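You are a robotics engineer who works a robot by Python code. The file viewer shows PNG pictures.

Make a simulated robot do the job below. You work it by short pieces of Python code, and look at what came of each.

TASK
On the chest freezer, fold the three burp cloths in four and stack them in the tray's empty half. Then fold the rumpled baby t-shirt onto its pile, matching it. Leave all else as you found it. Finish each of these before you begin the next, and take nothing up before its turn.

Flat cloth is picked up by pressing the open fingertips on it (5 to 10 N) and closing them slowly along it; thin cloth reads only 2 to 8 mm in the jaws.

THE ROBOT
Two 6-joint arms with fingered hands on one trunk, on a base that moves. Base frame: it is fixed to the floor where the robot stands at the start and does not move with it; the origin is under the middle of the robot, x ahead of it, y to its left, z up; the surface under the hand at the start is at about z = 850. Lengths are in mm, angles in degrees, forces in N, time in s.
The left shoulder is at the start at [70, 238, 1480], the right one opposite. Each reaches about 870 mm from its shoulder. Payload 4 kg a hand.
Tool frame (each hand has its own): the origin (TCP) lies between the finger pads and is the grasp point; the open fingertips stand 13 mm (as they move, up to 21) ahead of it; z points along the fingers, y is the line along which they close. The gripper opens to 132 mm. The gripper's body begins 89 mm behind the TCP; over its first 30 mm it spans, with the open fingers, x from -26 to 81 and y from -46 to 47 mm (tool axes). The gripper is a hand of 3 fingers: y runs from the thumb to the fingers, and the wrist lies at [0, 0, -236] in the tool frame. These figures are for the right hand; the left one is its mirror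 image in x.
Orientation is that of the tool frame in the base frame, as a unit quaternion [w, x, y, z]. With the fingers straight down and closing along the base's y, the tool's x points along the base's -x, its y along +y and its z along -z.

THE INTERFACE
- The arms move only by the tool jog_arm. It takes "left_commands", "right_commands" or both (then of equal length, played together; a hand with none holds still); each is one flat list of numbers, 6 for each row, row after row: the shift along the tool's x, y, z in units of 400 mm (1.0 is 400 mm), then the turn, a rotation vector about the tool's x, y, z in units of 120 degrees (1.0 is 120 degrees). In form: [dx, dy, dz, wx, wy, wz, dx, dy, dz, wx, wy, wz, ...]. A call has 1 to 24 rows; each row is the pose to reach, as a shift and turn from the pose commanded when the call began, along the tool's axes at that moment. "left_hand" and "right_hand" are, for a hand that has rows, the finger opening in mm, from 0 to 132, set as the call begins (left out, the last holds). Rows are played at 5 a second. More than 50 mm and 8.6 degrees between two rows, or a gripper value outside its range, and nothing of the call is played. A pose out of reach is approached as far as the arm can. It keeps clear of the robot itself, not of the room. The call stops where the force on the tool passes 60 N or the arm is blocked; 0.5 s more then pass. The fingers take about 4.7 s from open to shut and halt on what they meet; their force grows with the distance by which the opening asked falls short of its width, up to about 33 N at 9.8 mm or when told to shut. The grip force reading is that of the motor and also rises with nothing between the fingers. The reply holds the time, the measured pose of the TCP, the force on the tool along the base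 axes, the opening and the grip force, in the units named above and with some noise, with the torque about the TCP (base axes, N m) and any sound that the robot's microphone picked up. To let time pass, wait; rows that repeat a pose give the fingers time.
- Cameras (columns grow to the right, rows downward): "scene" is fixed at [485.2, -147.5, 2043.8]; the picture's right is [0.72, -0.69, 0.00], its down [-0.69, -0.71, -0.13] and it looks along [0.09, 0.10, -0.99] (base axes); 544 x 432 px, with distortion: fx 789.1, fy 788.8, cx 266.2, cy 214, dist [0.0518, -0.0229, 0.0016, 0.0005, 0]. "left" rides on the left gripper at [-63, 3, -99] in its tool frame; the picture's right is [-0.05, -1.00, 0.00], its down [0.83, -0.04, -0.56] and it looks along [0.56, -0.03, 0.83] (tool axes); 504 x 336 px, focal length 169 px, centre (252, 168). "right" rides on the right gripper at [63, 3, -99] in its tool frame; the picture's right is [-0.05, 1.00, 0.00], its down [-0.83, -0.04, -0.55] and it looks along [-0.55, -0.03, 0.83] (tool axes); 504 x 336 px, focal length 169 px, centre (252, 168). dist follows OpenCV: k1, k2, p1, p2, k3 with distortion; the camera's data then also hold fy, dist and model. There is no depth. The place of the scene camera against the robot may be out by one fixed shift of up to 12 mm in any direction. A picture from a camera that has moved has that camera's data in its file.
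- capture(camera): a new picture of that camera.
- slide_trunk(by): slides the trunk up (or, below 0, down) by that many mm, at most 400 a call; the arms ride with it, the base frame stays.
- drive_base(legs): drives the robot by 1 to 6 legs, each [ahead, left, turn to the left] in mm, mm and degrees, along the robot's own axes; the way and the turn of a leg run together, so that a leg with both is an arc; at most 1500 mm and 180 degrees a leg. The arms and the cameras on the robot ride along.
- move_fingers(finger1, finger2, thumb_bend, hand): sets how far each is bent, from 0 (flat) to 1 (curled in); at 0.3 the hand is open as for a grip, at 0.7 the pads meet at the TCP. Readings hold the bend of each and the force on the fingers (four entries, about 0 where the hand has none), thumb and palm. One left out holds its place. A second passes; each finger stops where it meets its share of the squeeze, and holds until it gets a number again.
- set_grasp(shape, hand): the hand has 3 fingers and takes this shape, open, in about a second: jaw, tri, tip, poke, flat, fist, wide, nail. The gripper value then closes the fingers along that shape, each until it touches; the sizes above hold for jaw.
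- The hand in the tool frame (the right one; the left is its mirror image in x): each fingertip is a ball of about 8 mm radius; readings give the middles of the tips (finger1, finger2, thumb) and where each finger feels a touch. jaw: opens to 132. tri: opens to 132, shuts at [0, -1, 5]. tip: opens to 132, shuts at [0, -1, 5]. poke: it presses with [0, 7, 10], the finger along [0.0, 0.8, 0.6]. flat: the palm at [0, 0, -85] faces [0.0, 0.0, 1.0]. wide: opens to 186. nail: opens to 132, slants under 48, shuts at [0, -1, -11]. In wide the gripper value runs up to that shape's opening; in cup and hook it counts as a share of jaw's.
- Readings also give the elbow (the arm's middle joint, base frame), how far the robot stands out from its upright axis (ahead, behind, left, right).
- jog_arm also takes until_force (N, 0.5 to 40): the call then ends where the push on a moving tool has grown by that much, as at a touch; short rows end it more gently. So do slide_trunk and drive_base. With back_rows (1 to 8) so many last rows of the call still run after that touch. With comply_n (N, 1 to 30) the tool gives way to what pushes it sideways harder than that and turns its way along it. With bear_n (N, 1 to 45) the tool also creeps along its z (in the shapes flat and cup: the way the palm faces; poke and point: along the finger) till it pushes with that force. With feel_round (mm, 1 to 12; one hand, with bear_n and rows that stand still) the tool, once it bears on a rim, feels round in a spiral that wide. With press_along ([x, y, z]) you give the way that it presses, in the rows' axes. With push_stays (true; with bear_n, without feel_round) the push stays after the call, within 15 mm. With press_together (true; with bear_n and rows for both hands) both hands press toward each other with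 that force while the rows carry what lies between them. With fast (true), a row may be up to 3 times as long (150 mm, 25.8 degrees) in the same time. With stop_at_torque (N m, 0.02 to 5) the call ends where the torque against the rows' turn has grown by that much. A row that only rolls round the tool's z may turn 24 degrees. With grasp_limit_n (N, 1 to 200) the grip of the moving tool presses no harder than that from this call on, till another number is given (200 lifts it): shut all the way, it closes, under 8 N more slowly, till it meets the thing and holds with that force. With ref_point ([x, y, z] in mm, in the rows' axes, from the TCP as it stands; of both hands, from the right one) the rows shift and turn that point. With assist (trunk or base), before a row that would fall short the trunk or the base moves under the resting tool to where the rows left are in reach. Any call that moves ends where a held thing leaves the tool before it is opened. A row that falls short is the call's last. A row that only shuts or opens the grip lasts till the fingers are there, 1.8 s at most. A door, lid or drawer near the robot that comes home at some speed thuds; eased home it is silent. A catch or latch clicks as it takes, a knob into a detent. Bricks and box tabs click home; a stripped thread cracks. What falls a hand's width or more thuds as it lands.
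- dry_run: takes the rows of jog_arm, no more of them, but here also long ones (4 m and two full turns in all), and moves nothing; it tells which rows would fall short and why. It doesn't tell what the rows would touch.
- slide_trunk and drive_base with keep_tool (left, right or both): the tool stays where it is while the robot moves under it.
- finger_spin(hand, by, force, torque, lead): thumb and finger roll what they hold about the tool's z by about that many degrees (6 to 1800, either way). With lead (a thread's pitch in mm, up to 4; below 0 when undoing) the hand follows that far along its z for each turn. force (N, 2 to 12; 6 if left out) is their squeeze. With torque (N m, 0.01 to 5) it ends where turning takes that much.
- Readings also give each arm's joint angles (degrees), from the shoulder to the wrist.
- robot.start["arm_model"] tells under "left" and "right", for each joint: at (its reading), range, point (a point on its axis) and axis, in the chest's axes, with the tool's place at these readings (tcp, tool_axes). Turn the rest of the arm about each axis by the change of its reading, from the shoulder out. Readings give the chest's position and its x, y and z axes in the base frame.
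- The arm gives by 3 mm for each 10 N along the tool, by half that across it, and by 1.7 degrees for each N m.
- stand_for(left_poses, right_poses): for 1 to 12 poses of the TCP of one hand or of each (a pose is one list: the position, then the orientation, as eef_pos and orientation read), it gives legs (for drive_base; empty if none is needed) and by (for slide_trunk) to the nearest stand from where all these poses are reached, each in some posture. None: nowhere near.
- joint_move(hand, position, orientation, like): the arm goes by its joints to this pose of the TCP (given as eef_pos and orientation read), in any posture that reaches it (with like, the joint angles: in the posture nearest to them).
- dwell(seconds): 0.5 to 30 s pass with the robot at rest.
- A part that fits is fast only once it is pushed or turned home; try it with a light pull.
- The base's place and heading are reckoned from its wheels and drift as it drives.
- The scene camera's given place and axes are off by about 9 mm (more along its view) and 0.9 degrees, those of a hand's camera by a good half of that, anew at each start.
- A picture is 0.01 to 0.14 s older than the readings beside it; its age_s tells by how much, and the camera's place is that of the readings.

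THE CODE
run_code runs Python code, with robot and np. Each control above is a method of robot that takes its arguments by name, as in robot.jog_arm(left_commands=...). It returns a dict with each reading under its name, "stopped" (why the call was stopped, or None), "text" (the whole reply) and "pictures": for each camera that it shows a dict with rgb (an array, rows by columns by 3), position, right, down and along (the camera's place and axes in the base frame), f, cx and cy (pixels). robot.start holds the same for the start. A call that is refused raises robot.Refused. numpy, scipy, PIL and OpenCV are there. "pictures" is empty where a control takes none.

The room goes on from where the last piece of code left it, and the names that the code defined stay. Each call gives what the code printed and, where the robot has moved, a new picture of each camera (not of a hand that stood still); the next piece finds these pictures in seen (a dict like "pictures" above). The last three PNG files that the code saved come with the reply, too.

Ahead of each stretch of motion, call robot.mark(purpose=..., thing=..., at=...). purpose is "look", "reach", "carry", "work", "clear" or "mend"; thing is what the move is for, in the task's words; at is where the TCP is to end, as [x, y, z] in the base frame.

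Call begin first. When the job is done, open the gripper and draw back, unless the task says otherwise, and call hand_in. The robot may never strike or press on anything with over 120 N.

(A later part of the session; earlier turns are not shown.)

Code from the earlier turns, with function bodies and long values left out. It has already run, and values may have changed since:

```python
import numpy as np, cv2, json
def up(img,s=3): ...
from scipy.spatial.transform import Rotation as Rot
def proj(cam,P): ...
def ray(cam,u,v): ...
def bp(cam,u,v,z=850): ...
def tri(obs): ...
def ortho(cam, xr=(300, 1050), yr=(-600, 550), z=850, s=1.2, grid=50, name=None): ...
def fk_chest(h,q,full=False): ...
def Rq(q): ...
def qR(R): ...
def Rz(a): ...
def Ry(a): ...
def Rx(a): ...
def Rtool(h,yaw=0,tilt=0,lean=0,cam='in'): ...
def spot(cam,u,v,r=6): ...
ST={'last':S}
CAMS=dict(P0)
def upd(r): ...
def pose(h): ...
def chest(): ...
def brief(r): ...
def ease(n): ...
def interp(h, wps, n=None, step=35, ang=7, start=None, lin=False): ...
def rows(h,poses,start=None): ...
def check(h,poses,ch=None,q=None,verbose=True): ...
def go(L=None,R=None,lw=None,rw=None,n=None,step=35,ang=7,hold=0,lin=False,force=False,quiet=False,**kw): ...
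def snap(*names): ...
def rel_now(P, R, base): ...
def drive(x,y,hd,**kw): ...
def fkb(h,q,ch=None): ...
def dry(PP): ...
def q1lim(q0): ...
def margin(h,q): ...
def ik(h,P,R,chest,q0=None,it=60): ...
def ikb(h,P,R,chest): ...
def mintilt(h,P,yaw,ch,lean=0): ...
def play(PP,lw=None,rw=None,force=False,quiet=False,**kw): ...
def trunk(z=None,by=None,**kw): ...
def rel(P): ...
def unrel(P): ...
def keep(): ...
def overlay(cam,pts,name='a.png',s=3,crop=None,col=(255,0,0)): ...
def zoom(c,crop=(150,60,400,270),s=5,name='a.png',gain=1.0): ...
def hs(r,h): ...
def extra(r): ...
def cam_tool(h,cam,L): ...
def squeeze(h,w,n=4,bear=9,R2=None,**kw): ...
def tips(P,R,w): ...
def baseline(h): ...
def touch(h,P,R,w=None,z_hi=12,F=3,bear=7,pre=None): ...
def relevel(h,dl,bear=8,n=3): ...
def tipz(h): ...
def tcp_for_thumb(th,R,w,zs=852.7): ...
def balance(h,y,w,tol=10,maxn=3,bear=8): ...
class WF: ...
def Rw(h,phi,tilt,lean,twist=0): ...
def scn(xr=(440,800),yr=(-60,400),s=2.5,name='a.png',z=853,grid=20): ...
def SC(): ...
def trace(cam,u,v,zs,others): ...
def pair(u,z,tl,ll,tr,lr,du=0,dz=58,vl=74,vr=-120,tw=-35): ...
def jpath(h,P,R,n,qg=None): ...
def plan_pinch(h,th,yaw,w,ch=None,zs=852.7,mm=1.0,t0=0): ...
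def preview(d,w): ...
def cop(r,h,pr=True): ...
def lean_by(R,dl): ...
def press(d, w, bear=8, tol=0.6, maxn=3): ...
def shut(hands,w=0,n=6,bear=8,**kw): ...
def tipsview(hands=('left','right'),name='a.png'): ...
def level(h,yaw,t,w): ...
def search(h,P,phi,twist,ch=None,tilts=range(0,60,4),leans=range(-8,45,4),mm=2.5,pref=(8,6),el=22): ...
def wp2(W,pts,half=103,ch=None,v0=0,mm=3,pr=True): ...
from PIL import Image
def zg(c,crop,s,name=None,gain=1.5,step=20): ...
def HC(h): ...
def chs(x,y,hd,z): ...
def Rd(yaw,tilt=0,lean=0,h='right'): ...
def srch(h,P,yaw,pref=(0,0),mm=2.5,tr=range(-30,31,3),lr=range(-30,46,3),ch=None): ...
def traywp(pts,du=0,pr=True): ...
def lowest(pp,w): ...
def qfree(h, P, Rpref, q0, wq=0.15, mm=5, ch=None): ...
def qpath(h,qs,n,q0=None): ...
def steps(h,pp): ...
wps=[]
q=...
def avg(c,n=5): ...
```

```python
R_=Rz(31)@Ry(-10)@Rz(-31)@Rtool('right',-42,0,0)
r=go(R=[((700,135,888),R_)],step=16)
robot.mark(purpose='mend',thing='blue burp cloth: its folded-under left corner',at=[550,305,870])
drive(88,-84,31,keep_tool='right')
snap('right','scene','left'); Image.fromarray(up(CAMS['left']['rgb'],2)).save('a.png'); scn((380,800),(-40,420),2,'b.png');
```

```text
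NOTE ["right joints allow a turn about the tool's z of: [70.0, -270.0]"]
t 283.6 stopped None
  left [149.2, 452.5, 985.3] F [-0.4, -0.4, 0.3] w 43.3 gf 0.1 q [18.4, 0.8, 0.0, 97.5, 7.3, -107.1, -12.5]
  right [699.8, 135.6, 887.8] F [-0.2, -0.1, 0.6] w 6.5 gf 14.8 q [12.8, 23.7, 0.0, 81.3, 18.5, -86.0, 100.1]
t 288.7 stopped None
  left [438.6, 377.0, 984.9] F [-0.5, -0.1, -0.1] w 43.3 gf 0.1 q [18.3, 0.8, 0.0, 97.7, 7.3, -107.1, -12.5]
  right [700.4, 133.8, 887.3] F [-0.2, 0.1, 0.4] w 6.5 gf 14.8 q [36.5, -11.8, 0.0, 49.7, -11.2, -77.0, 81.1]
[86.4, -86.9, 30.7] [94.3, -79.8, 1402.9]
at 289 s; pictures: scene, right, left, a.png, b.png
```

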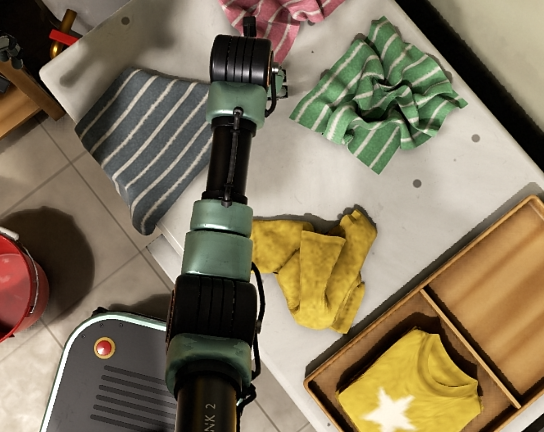

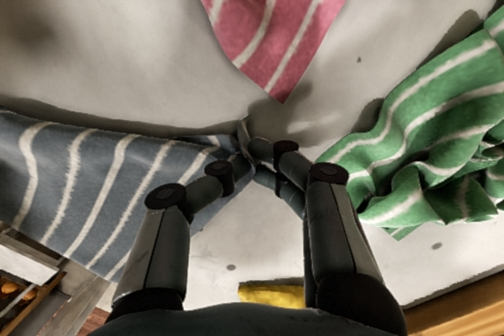

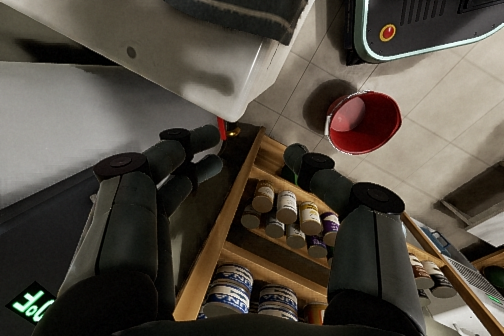

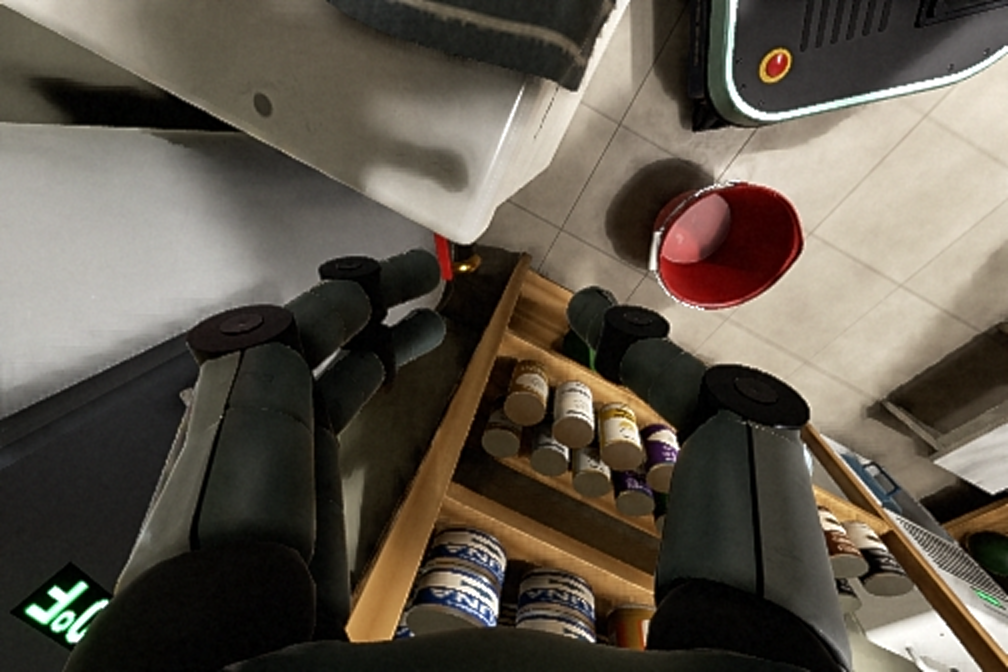

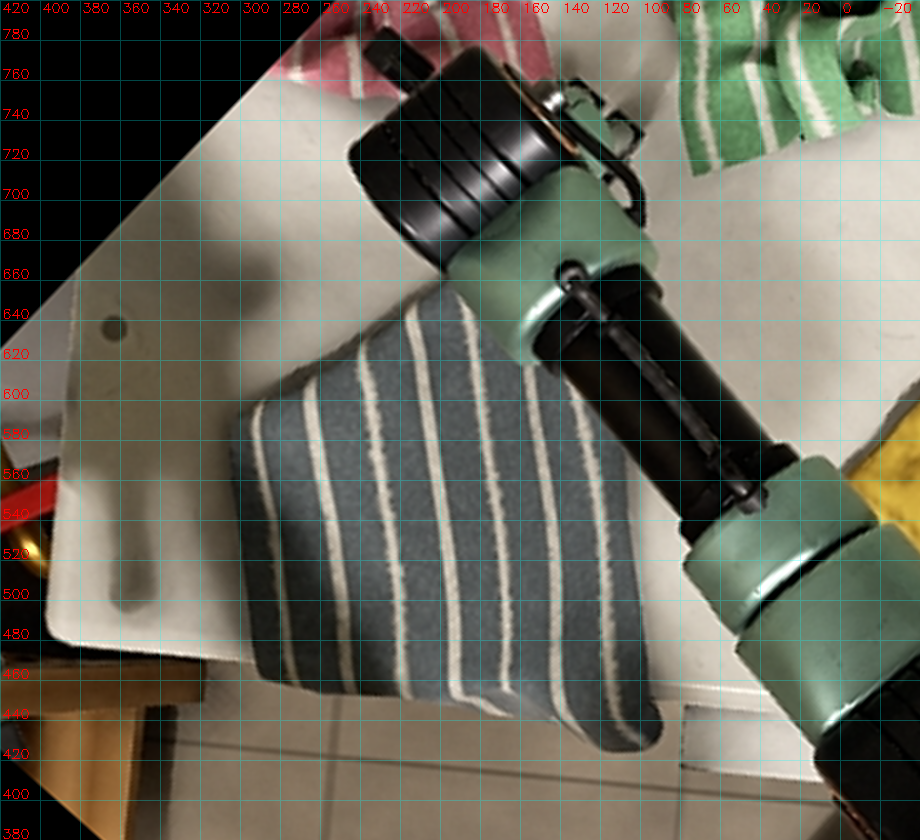

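```python
w=40; yaw=30; th=np.array([589,277])-28.5*np.array([np.cos(np.radians(yaw)),np.sin(np.radians(yaw))])
pl=plan_pinch('left',th,yaw,w,zs=853.5); print(pl[0].round(),pl[2])
P,R=pl[:2]
r=go(L=[(P+[-40,25,70],R),(P+[0,0,28],R)],lw=w,step=25)
preview({'left':(P,R)},w); Image.fromarray(up(CAMS['left']['rgb'],2)).save('b.png')
```

```text
[589. 277. 868.] 8
NOTE ["left joints allow a turn about the tool's z of: [180.0, -160.0]"]
t 291.1 stopped None
  left [589.2, 277.1, 895.3] F [-0.5, 0.1, -0.2] w 40.9 gf 0.1 q [42.5, -15.0, 0.0, 40.2, -3.3, -81.0, 9.4]
  right [700.7, 133.3, 887.2] F [0.0, 0.1, 0.4] w 6.5 gf 14.6 q [36.4, -11.8, 0.0, 50.0, -11.3, -77.2, 81.1]
at 291 s; pictures: scene, left, a.png, b.png
```

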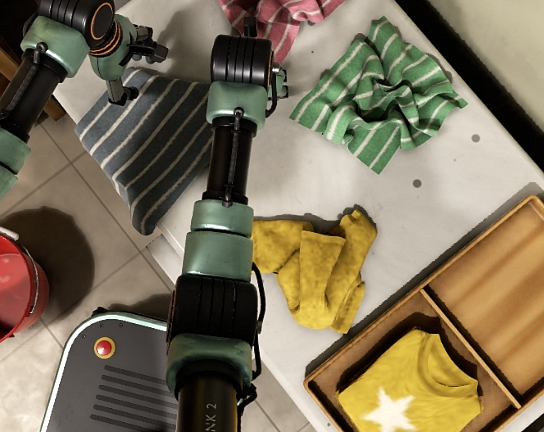

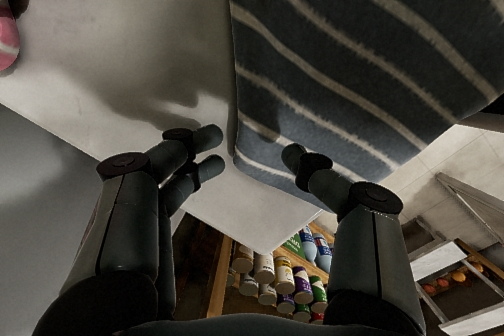

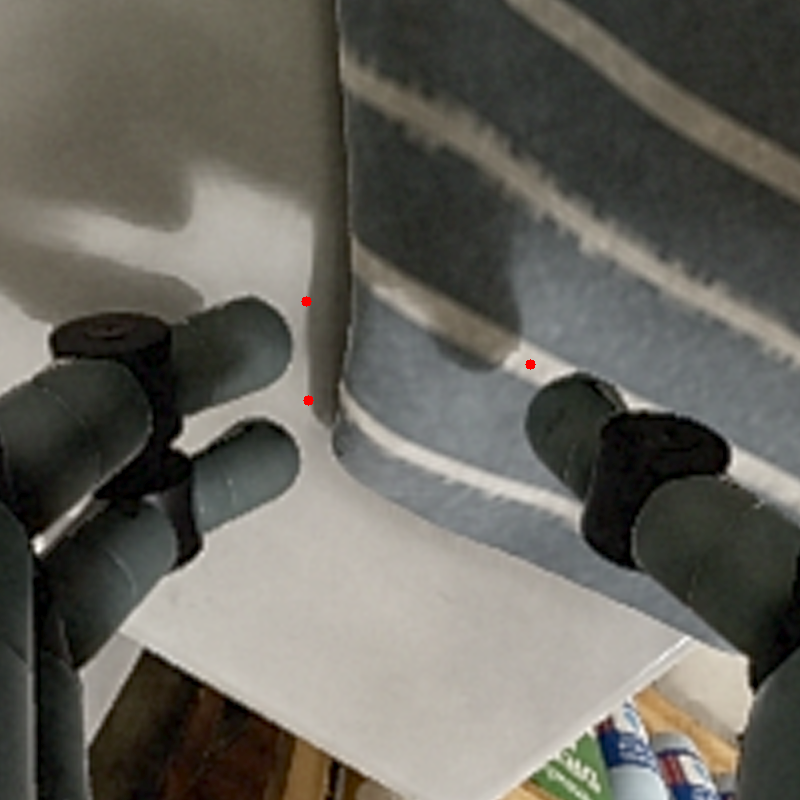

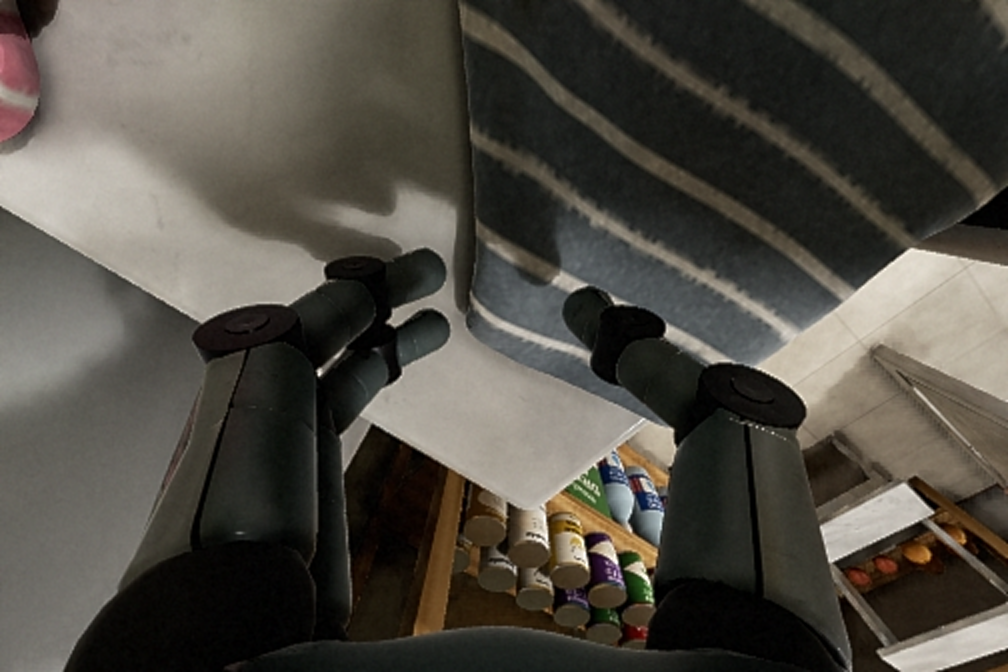

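```python
press({'left':(P,R)},w,bear=6,maxn=1)
r=shut(['left'],0,8,bear=5,grasp_limit_n=15)
P1,R1=pose('left')
s=search('left',P1+[-8,-4,115],30,0,None,pref=(8,6)); print(s)
r=go(L=[(P1+[-8,-4,115],Rtool('left',30,s[0],s[1]))],step=16)
snap('left','scene','right'); Image.fromarray(up(CAMS['left']['rgb'],2)).save('a.png'); Image.fromarray(up(CAMS['right']['rgb'],2)).save('b.png')
```

```text
left cop -12.9 Fz -6.7 z 866.3 lean 1.2 w 39.3 ff [0.0, 1.6, 0.1, 0.1, 0.0, 0.0]
[] 296.9
left [589.9, 278.1, 867.2] F [-1.1, 0.0, 5.6] w 0.0 gf 15.0 ff [0.0, 0.3, 0.1, 0.0, 0.0, 0.0] tips [[-11.9, 5.8, 5.6], [12.1, 7.4, 5.9], [0.0, -5.8, 4.6]] touch None
(16, -4, 3.7)
NOTE ["left joints allow a turn about the tool's z of: [180.0, -160.0]"]
t 299.0 stopped None
  left [581.3, 271.8, 980.4] F [1.4, -1.8, -1.9] w 0.0 gf 13.0 q [42.5, -13.3, 0.0, 55.1, 6.4, -99.8, 10.1]
  right [700.0, 134.3, 888.2] F [-2.1, 2.1, 2.1] w 6.5 gf 14.8 q [36.4, -11.9, 0.0, 50.1, -11.2, -77.3, 81.1]
at 299 s; pictures: scene, left, a.png, b.png
```

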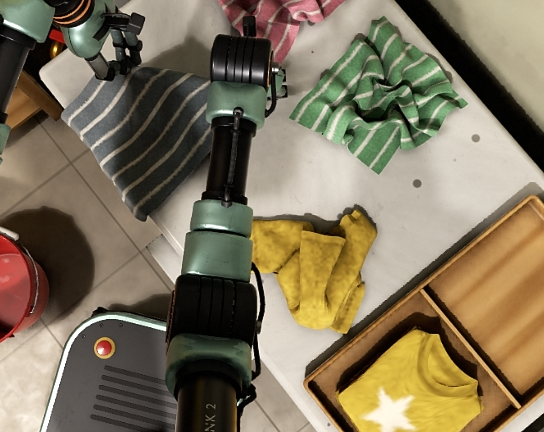

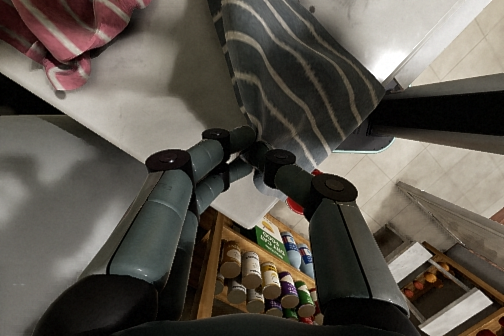

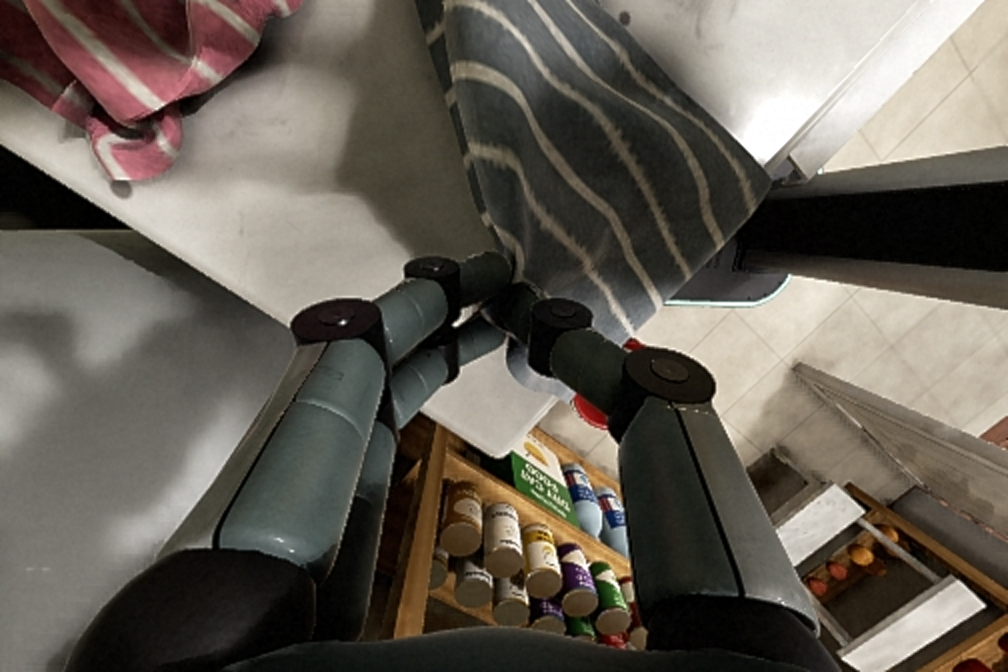

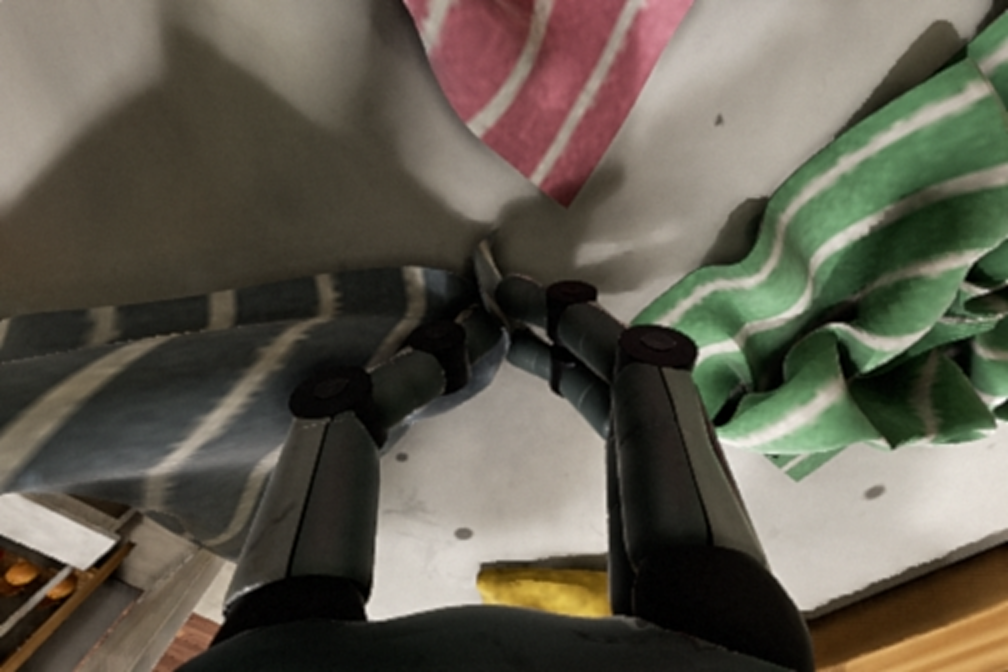

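```python
PR=pose('right')[0]; wps=[]
for hd,z,yaw in ((132,945,35),(143,925,45),(153,900,55),(160,882,60)):
    rad=np.sqrt(193**2-(z-888)**2); p=np.array([PR[0]+rad*np.cos(np.radians(hd)),PR[1]+rad*np.sin(np.radians(hd)),z])
    s=search('left',p,30,yaw-30,None,pref=(8,0),leans=range(-20,30,4)); print(p.round(),s); wps.append((p,Rw('left',30,s[0],s[1],yaw-30)))
r=go(L=wps,step=14)
snap('left','scene','right'); Image.fromarray(up(CAMS['left']['rgb'],2)).save('a.png'); scn((380,800),(-40,420),2,'b.png');
```

```text
[577. 271. 945.] (8, -8, 3.2)
[549. 248. 925.] (16, -12, 3.2)
[528. 222. 900.] (20, -16, 2.6)
[519. 200. 882.] (24, -20, 3.2)
NOTE ["left joints allow a turn about the tool's z of: [210.0, -130.0]"]
t 302.5 stopped None
  left [518.4, 201.4, 881.8] F [0.3, -0.2, 0.5] w 0.0 gf 6.8 q [37.3, -11.9, 0.0, 41.8, 16.9, -95.4, 41.5]
  right [700.4, 133.4, 887.4] F [-0.7, 0.5, 0.4] w 6.5 gf 15.0 q [36.4, -11.8, 0.0, 50.0, -11.2, -77.2, 81.1]
at 303 s; pictures: scene, left, a.png, b.png
```

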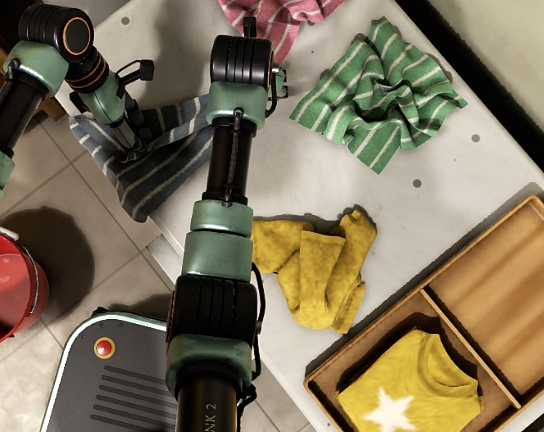

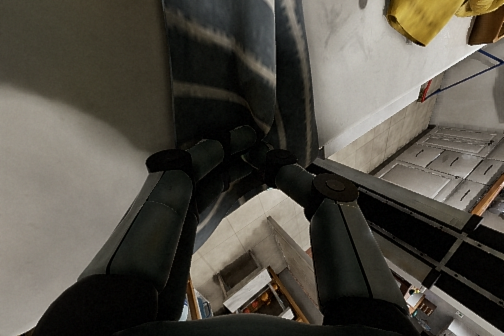

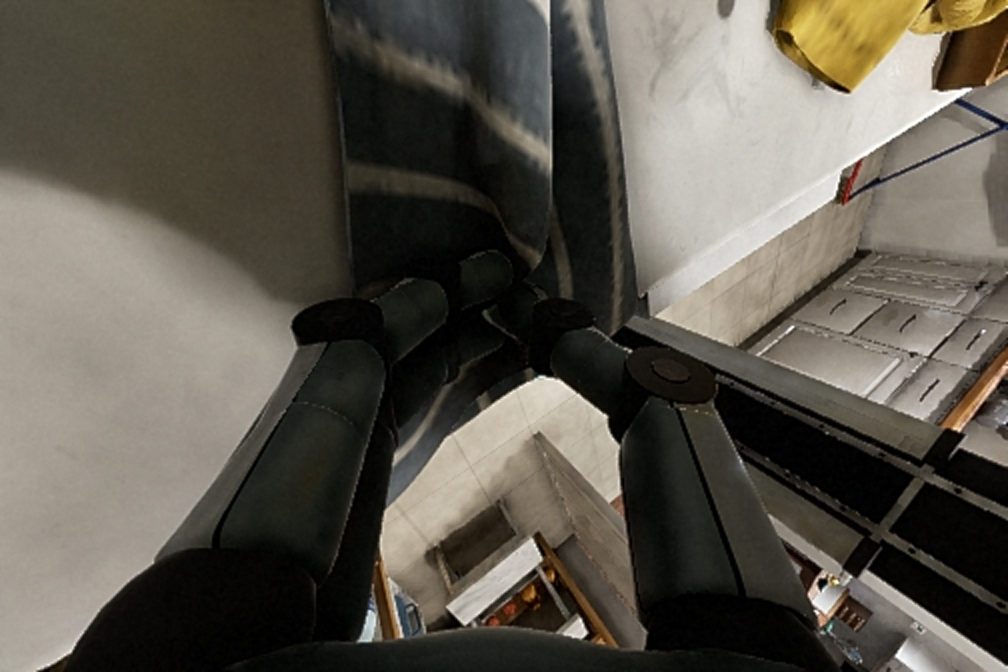

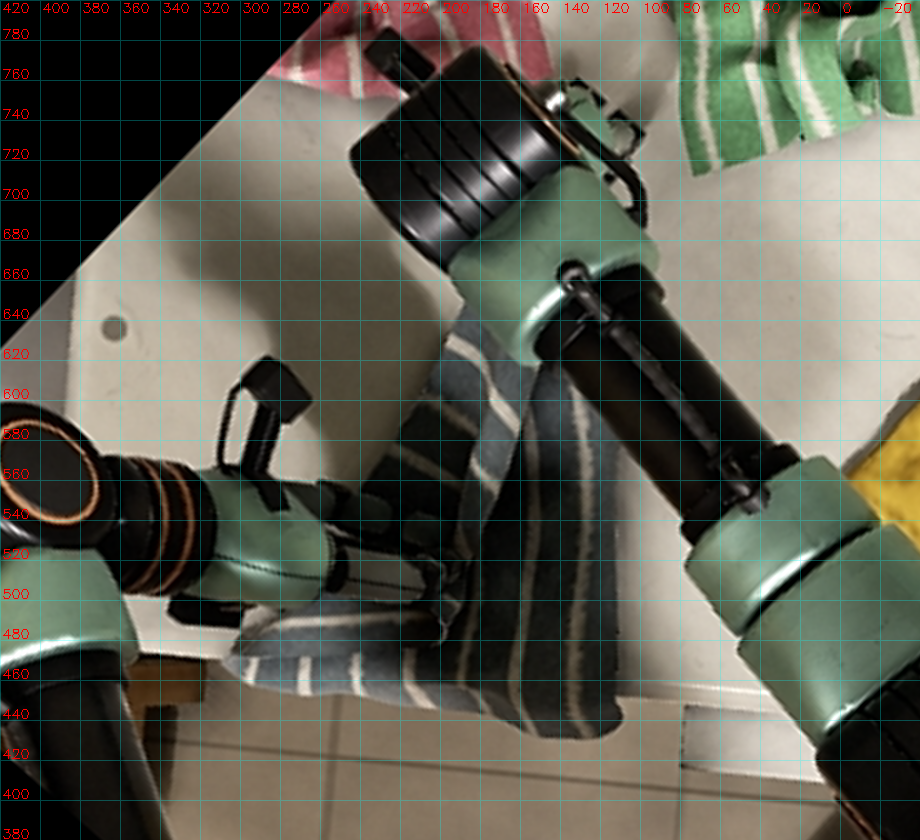

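```python
P1,R1=pose('left')
r=go(L=[(P1+[0,0,4],None)],lw=28,n=1,hold=3,quiet=True)
p=np.array([535,285,930.]); s=search('left',p,30,0,None,pref=(4,0),leans=range(-20,30,4)); print(s)
r=go(L=[(P1+[0,15,40],None),(p,Rtool('left',30,s[0],s[1]))],lw=40,step=22)
snap('left','scene'); Image.fromarray(up(CAMS['left']['rgb'],2)).save('a.png'); scn((380,800),(-40,420),2,'b.png');
```

```text
(12, -8, 4.0)
NOTE ["left joints allow a turn about the tool's z of: [180.0, -160.0]"]
t 305.8 stopped None
  left [534.2, 285.5, 929.5] F [-0.9, -0.3, -0.3] w 39.7 gf 0.1 q [37.3, -11.0, 0.0, 55.7, 4.2, -99.9, 7.5]
  right [700.6, 133.4, 887.2] F [-0.2, 0.1, 0.3] w 6.5 gf 14.4 q [36.4, -11.8, 0.0, 49.9, -11.3, -77.1, 81.1]
at 306 s; pictures: scene, left, a.png, b.png
```

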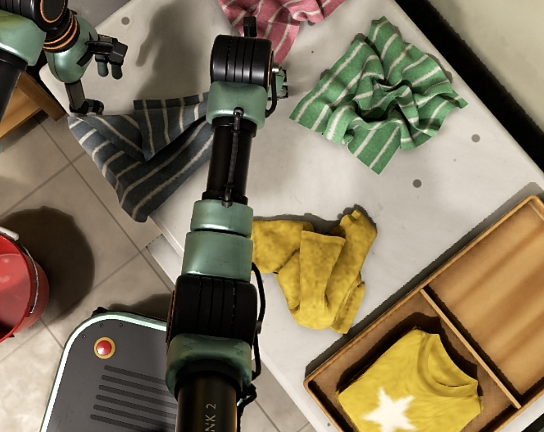

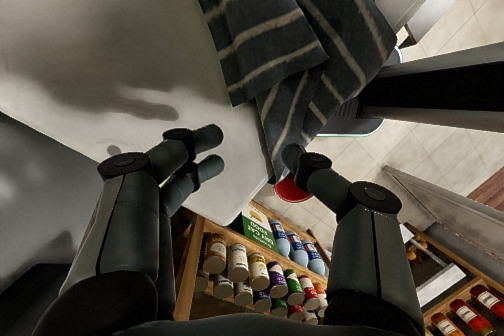

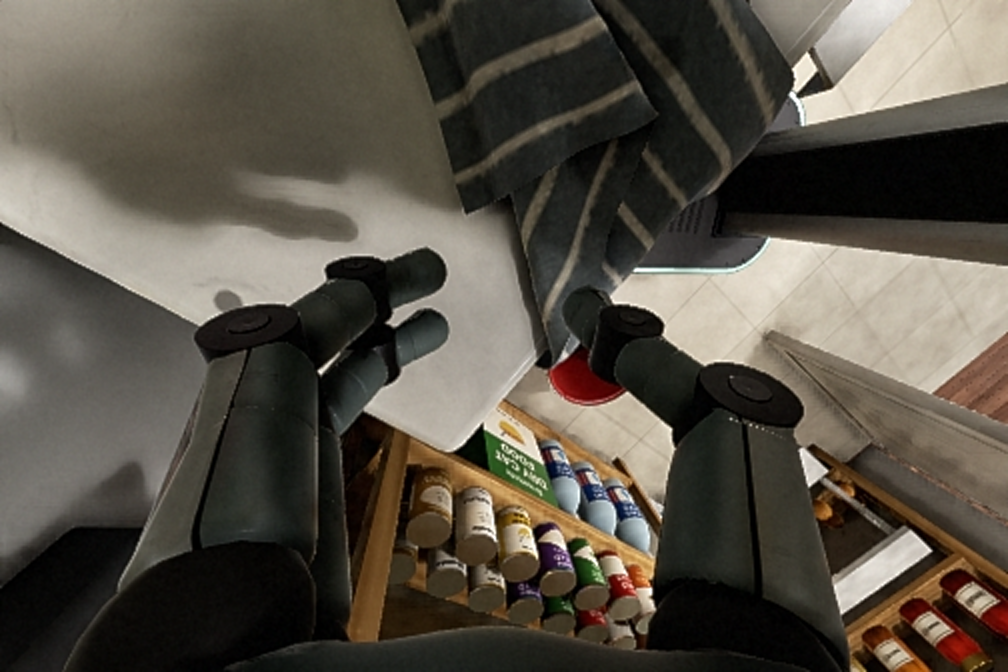

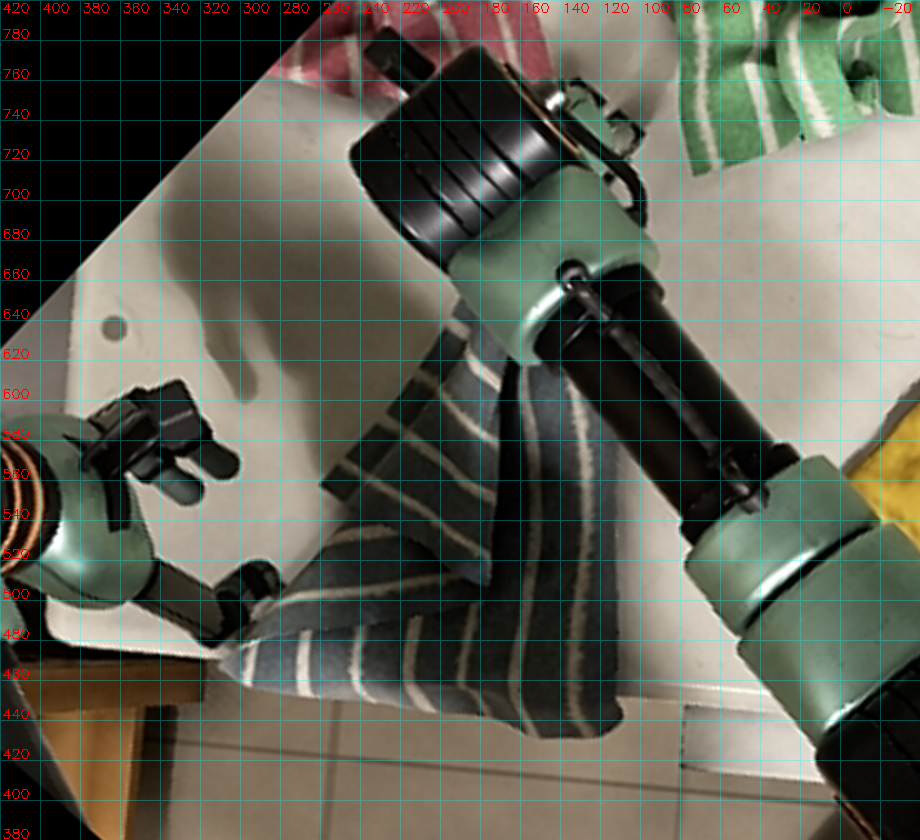

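```python
c=HC('left'); C=bp(c,233,107,853); E=bp(c,200,3,854); S=bp(c,256,97,856); print(C.round(),E.round(),S.round(),np.degrees(np.arctan2(*(E-C)[1::-1])))
e=(E-C); e[2]=0; e/=np.linalg.norm(e); n_=np.array([e[1],-e[0],0])
w=40; Pc=C+e*(9+28.5)+n_*13; print(Pc.round(),n_)
yawL=np.degrees(np.arctan2(-e[1],-e[0]))
for b in ((88,-84,30.7),(95,-75,24),(98,-75,20),(100,-75,16)):
    ch=chs(*b,1402); o=[]
    for t in (-8,0,8):
        m,q=ikb('left',np.array([Pc[0],Pc[1],866]),level('left',yawL,t,w),ch); o.append((t,round(m,1),round(q[3])))
    q,p,r_,a=qfree('right',np.array([695,135,900.]),pose('right')[1],ST['last']['right_joint angles'],wq=0.01,mm=3,ch=ch)
    print(b,o,q.round(),round(a),r_[:,2].round(2))
```

```text
[558. 267. 853.] [622. 210. 854.] [543. 246. 856.] -41.48984036626907
[577. 232. 853.] [-0.66248723 -0.7490732   0.        ]
(88, -84, 30.7) [(-8, -119.3, 29), (0, -4.6, 31), (8, -10.1, 44)] [ 38. -12.   0.  49.  -9. -80.  81.] 2 [ 0.12  0.09 -0.99]
(95, -75, 24) [(-8, 1.6, 37), (0, -3.3, 53), (8, -8.3, 60)] [ 51. -15.   0.  25.  -5. -74.  79.] 8 [ 0.01  0.1  -0.99]
(98, -75, 20) [(-8, 3.5, 48), (0, -0.8, 61), (8, -5.8, 67)] [ 50. -15.   0.  25.   6. -70.  71.] 16 [-0.04  0.28 -0.96]
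(100, -75, 16) [(-8, 6.3, 56), (0, 2.2, 67), (8, -2.5, 73)] [ 49. -15.   0.  25.  18. -65.  60.] 26 [-0.05  0.47 -0.88]
at 306 s; pictures: none, as the robot has not moved
```

```python
ch=chs(98,-76,20,1402)
q,p,RR,a=qfree('right',np.array([680,143,900.]),pose('right')[1],ST['last']['right_joint angles'],wq=0.01,mm=4,ch=ch); print(q.round(),p.round(),a, ikb('right',p,RR,chest()))
RLp=level('left',yawL,-7,w); T=tips((0,0,0),RLp,w); PLp=np.array([Pc[0],Pc[1],853+8-T[:,2].min()])
PLh=np.array([540,320,935.]); print(ikb('left',PLh,RLp,chest()),ikb('left',PLp,RLp,ch))
robot.mark(purpose='mend',thing='blue burp cloth: its second corner',at=PLp.tolist())
r=go(L=[(PLh,RLp)],R=[(p,RR)],ang=8)
drive(98,-76,20,keep_tool='right')
r=go(L=[(PLp+[0,4,22],RLp)],step=22,hold=1)
preview({'left':(PLp,RLp)},w); Image.fromarray(up(CAMS['left']['rgb'],2)).save('b.png')
```

```text
[ 50. -14.   0.  25.  13. -71.  67.] [682. 141. 900.] 22.298881032391847 (10.362242500529314, array([ 37.35651056,  -4.27688514,   0.        ,  48.90595038,
        18.11658473, -80.6901294 ,  71.72168387]))
(4.328947892379503, array([ 43.47173068, -11.90841939,   0.        ,  46.10596466,
        -6.3416496 , -97.06320579, 116.2375369 ])) (3.08168849166894, array([ 33.99996622, -10.71830306,   0.        ,  50.26827829,
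        -5.59817197, -91.2176761 , 125.30981876]))
Traceback (most recent call last):
  File "code135", line 6, in <module>
    r=go(L=[(PLh,RLp)],R=[(p,RR)],ang=8)
  File "code7", line 52, in go
    return play(PP,lw,rw,force,quiet,**kw)
  File "code13", line 16, in play
    r=upd(robot.jog_arm(**a,**kw)); i+=sz
          ~~~~~~~~~~~~~^^^^^^^^^^
Refused: row 6 steps farther than a row can; nothing moved
at 306 s; pictures: scene
```

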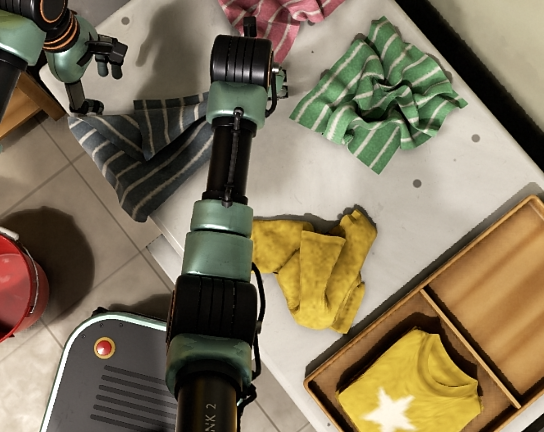

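```python
q,p,RR,a=qfree('right',np.array([694,130,900.]),pose('right')[1],ST['last']['right_joint angles'],wq=0.01,mm=4,ch=ch); print(q.round(),p.round(),a, ikb('right',p,RR,chest()))
PLh=unrel((535,150,935)); Rh=Rz(10.7)@RLp; print(PLh.round(),ikb('left',PLh,Rh,chest()))
r=go(L=[(PLh,Rh)],R=[(p,RR)],ang=7)
drive(98,-76,20,keep_tool='right')
r=go(L=[(PLp+[0,0,24],RLp)],step=22,hold=1)
preview({'left':(PLp,RLp)},w); Image.fromarray(up(CAMS['left']['rgb'],2)).save('b.png')
```

```text
[ 50. -14.   0.  25.   8. -71.  69.] [696. 128. 900.] 17.795982566477974 (10.496629994561646, array([ 37.8874442 ,  -4.27523105,   0.        ,  49.02910306,
        13.55480026, -80.79183686,  72.72469739]))
[478. 322. 935.] (2.79622827951399, array([  29.27204895,   -9.79994543,    0.        ,   70.45802151,
         -5.64057914, -106.56579345,  122.57909483]))
NOTE ["left joints allow a turn about the tool's z of: [290.0, -50.0]", "right joints allow a turn about the tool's z of: [100.0, -240.0]"]
t 310.1 stopped None
  left [478.6, 321.3, 934.7] F [-0.3, -0.1, -0.5] w 39.7 gf 0.1 q [28.8, -10.1, 0.0, 71.7, -5.8, -106.9, 122.6]
  right [695.7, 128.3, 899.8] F [-0.1, 0.8, 0.3] w 6.5 gf 14.8 q [36.9, -4.3, 0.0, 51.4, 13.3, -81.7, 73.3]
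t 312.5 stopped None
  left [557.7, 254.0, 934.8] F [-0.4, -0.2, -0.1] w 39.7 gf 0.0 q [28.8, -10.1, 0.0, 71.8, -5.8, -106.9, 122.4]
  right [695.5, 129.8, 899.9] F [0.0, 0.8, 0.2] w 6.5 gf 15.2 q [46.2, -14.4, 0.0, 32.9, 7.3, -74.3, 69.4]
[100.8, -72.4, 20.6] [106.3, -70.0, 1402.9]
NOTE ["left joints allow a turn about the tool's z of: [290.0, -40.0]"]
t 313.8 stopped None
  left [576.6, 232.1, 891.0] F [-0.4, -0.1, -0.1] w 39.7 gf 0.0 q [31.7, -12.0, 0.0, 58.7, -6.8, -96.9, 124.9]
  right [695.0, 129.8, 900.0] F [0.0, 0.7, 0.0] w 6.5 gf 15.3 q [46.1, -14.4, 0.0, 33.1, 7.3, -74.4, 69.4]
at 314 s; pictures: scene, right, left, a.png, b.png
```

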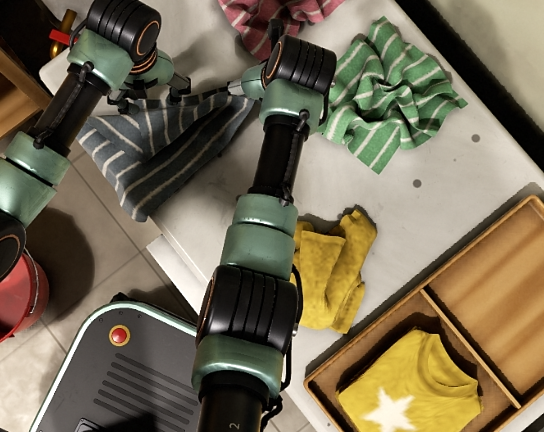

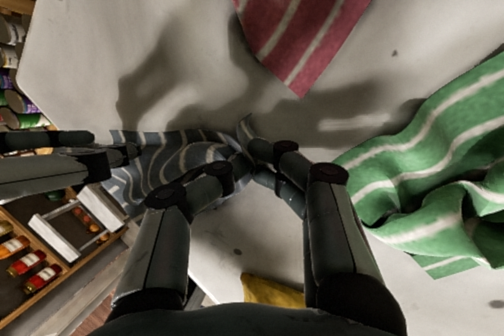

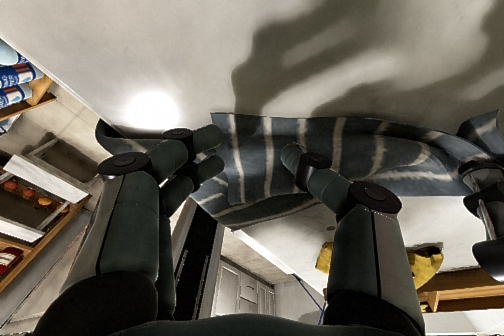

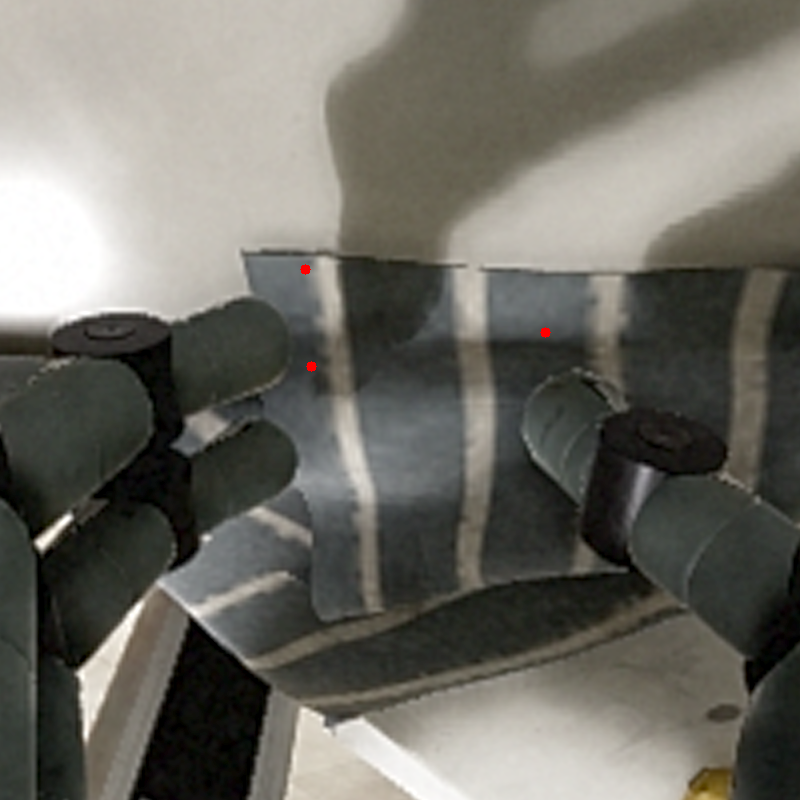

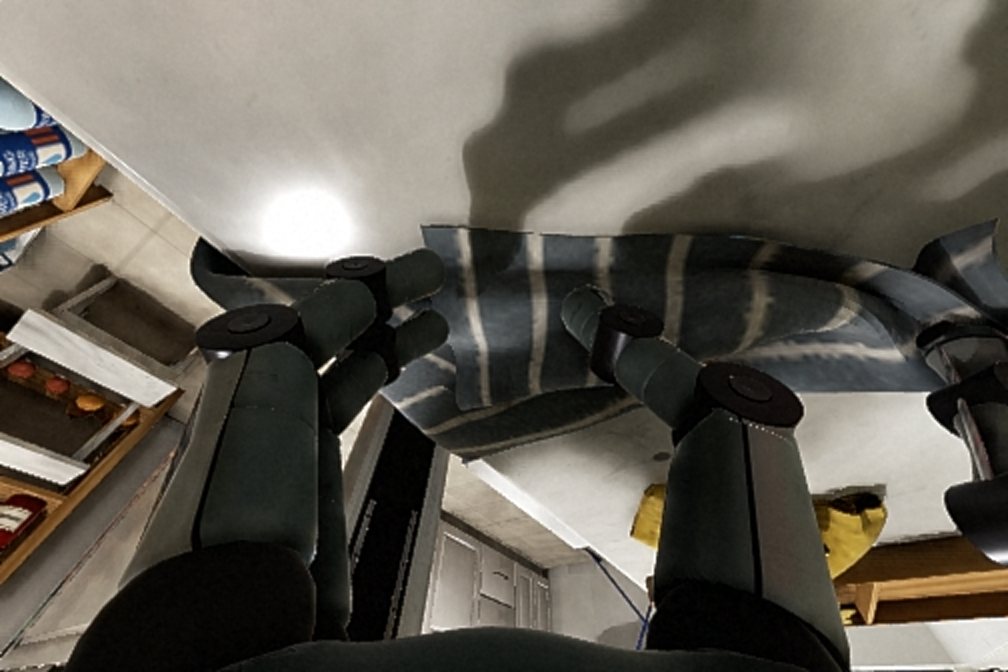

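```python
PLp2=PLp+n_*2
press({'left':(PLp2,RLp)},w)
r=shut(['left'],16,4,grasp_limit_n=15)
r=shut(['left'],0,4,bear=5,grasp_limit_n=15)
P1,R1=pose('left')
r=go(L=[(P1+[-4,10,50],None)],step=12)
snap('left','scene'); zg('left',(100,60,400,280),3.3,'a.png',1.7,step=500); scn((380,800),(-40,420),2,'b.png');
```

```text
left cop 13.6 Fz -8.7 z 865.5 lean 1.3 w 40.9 ff [0.3, 0.0, 0.0, 0.0, 0.0, 0.0]
[] 317.4
left [578.2, 229.7, 864.0] F [1.0, -2.4, 10.8] w 12.3 gf 1.5 ff [0.0, 0.1, 0.0, 0.1, 0.1, 0.0] tips [[-11.6, 8.7, 3.0], [11.7, 9.9, 3.7], [0.7, -12.0, 2.3]] touch None
[] 318.5
left [578.3, 229.1, 863.8] F [3.4, -2.6, 4.8] w 10.1 gf 14.9 ff [0.0, 0.0, 0.1, 0.0, 0.0, 0.1] tips [[-12.2, 6.1, 2.4], [12.2, 7.1, 3.0], [-0.2, -10.0, 1.8]] touch None
NOTE ["left joints allow a turn about the tool's z of: [290.0, -40.0]"]
t 319.9 stopped None
  left [573.8, 237.7, 911.0] F [4.4, -4.2, -0.6] w 7.6 gf 14.9 q [31.1, -11.8, 0.0, 63.3, -6.8, -100.9, 124.2]
  right [692.5, 132.2, 900.1] F [-4.7, 4.7, 0.6] w 3.0 gf 15.1 q [46.1, -14.6, 0.0, 33.0, 7.5, -74.4, 69.5]
at 320 s; pictures: scene, right, left, a.png, b.png
```

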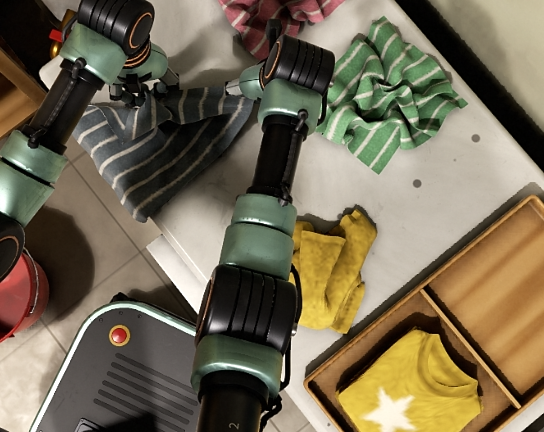

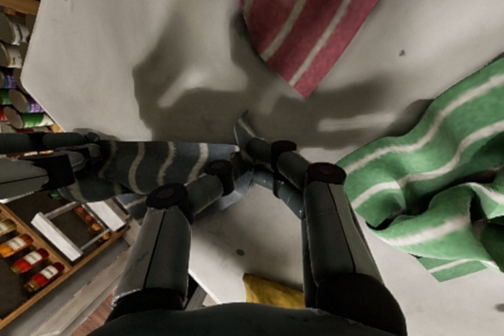

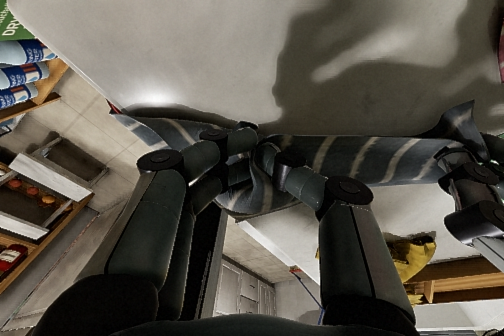

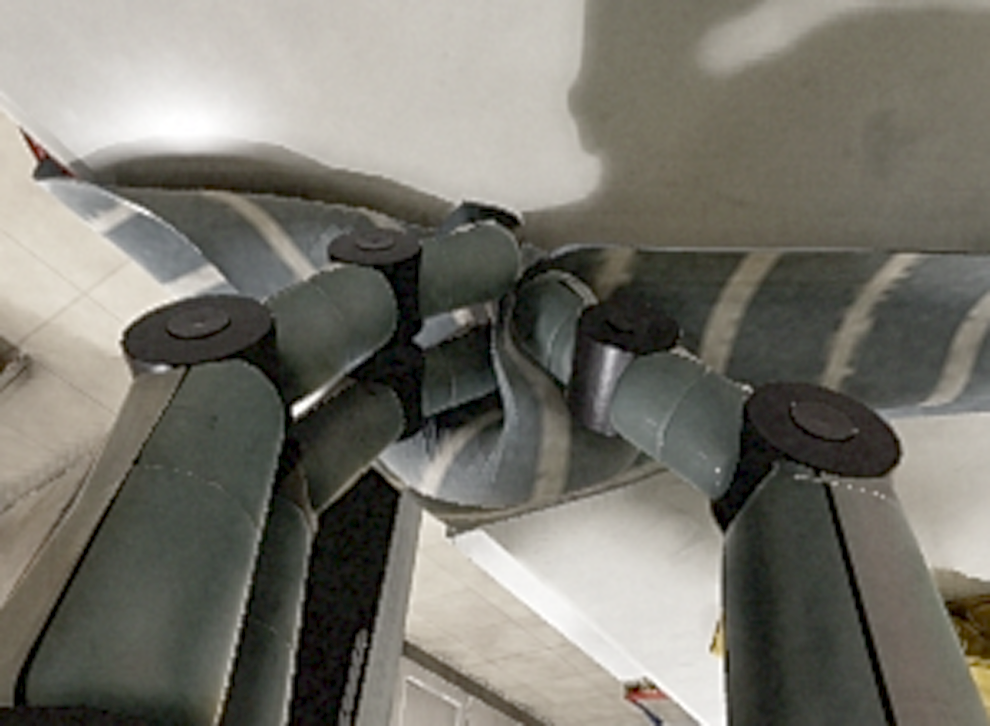

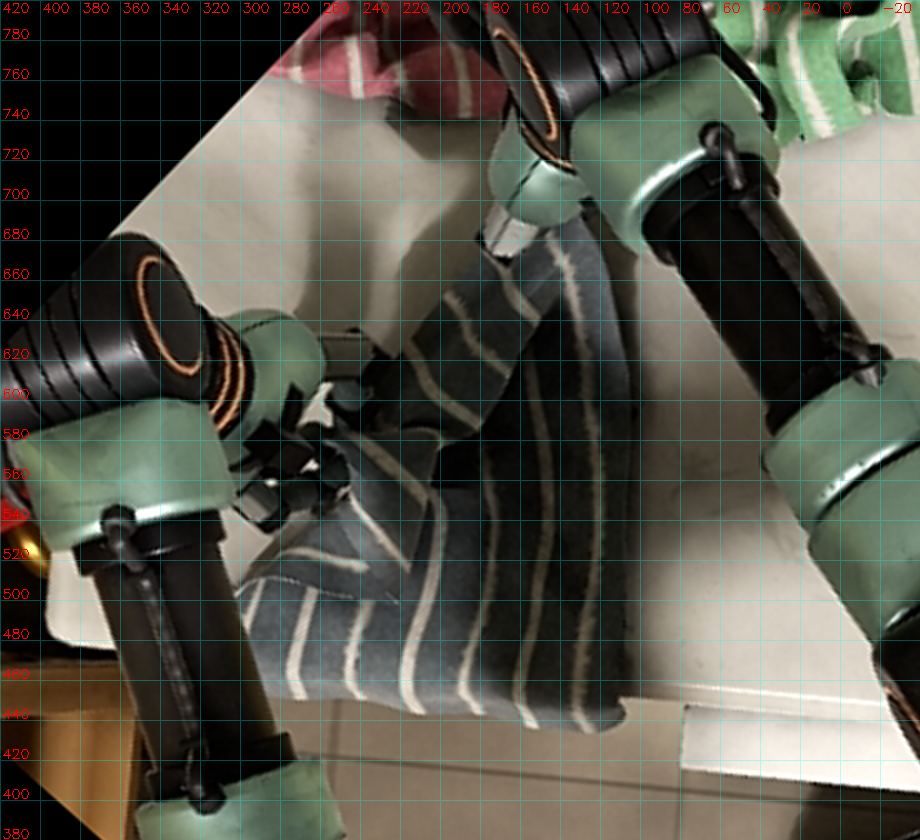

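```python
def pair(c,phi,z,half):
    d=np.array([-np.sin(np.radians(phi)),np.cos(np.radians(phi)),0]); c=np.array([c[0],c[1],z]); return c+d*half,c-d*half
def pairwp(pts,half,yaws=(90,-90),leans=(0,0),wq=0.01,mm=3,pr=True,ch=None):
    out={'left':[],'right':[]}; q={h:np.array(ST['last'][h+'_joint angles']) for h in out}
    for c,phi,z in pts:
        PP=pair(c,phi,z,half)
        for i,h in enumerate(out):
            q[h],p,r_,a=qfree(h,PP[i],Rtool(h,phi+yaws[i],0,leans[i]),q[h],wq=wq,mm=mm,ch=ch); out[h].append((PP[i],r_))
            if pr: print(h,PP[i].round(),round(np.linalg.norm(p-PP[i]),1),round(a),q[h].round().astype(int).tolist(),end=' | ')
        if pr: print()
    return out
wp=pairwp([((630,183),48,915),((605,160),35,965),((560,140),24,1050)],76,leans=(-10,-10))
```

```text
left [574. 234. 915.] 0.7 6 [24, -8, 0, 74, 6, -97, 121] | right [686. 132. 915.] 0.8 6 [52, -15, 0, 25, 5, -77, 74] | 
left [561. 222. 965.] 1.0 8 [25, -8, 0, 82, 9, -107, 110] | right [649.  98. 965.] 1.5 12 [47, -14, 0, 42, 8, -101, 87] | 
left [ 529.  209. 1050.] 1.8 18 [14, -7, 0, 111, 18, -112, 104] | right [ 591.   71. 1050.] 30.8 39 [59, -10, 0, 24, 29, -113, 98] |
at 320 s; pictures: none, as the robot has not moved
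```

```python
from scipy.optimize import least_squares
def qfree(h,P,Rpref,q0,wq=0.01,mm=4,ch=None,q1max=72):
    ch=ch or chest(); idx=[0,1,3,4,5,6]; q0=np.array(q0,float)
    def full(x): q=q0.copy(); q[idx]=x; return q
    def res(x):
        q=full(x); p,r=fkb(h,q,ch)
        return np.r_[(p-P)*6,np.degrees(Rot.from_matrix(r@Rpref.T).as_rotvec()),np.sqrt(wq)*(q-q0)[idx],30*max(0,mm-margin(h,q)),10*max(0,28-q[3]),4*max(0,q[1]-q1max)]
    best=None
    for s in (q0,np.array([20,0,0,90,10,-95,q0[6]])):
        o=least_squares(res,s[idx],method='trf',max_nfev=120)
        if best is None or o.cost<best.cost: best=o
    q=full(best.x); p,r=fkb(h,q,ch)
    return q,p,r,np.degrees(Rot.from_matrix(r@Rpref.T).magnitude())
wp=pairwp([((630,183),48,915),((605,160),35,965),((565,135),24,1050)],76,leans=(-10,-10))
```

```text
left [574. 234. 915.] 0.0 6 [24, -8, 0, 74, 6, -97, 121] | right [686. 132. 915.] 0.1 7 [50, -15, 0, 28, 6, -77, 73] | 
left [561. 222. 965.] 0.1 8 [25, -8, 0, 82, 10, -108, 110] | right [649.  98. 965.] 0.1 13 [47, -14, 0, 41, 8, -101, 87] | 
left [ 534.  204. 1050.] 0.2 19 [15, -7, 0, 109, 20, -112, 104] | right [ 596.   66. 1050.] 0.3 28 [23, -8, 0, 93, 34, -112, 102] |
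at 320 s; pictures: none, as the robot has not moved
```

```python
robot.mark(purpose='mend',thing='blue burp cloth: hang it by two corners',at=[534,204,1050])
r=go(L=wp['left'],R=wp['right'],step=16,ang=5)
snap('left','right','scene'); Image.fromarray(up(CAMS['left']['rgb'],2)).save('a.png'); Image.fromarray(up(CAMS['right']['rgb'],2)).save('b.png')
```

```text
NOTE ["left joints allow a turn about the tool's z of: [270.0, -60.0]", "right joints allow a turn about the tool's z of: [70.0, -270.0]"]
t 323.9 stopped None
  left [532.7, 206.0, 1049.2] F [-0.3, 0.0, -0.3] w 6.3 gf 15.5 q [15.2, -6.3, 0.0, 110.2, 20.3, -112.9, 104.3]
  right [597.1, 63.1, 1050.1] F [0.1, 1.1, 0.3] w 3.0 gf 15.0 q [22.8, -8.2, 0.0, 93.9, 33.5, -112.7, 101.6]
at 324 s; pictures: scene, right, left, a.png, b.png
```

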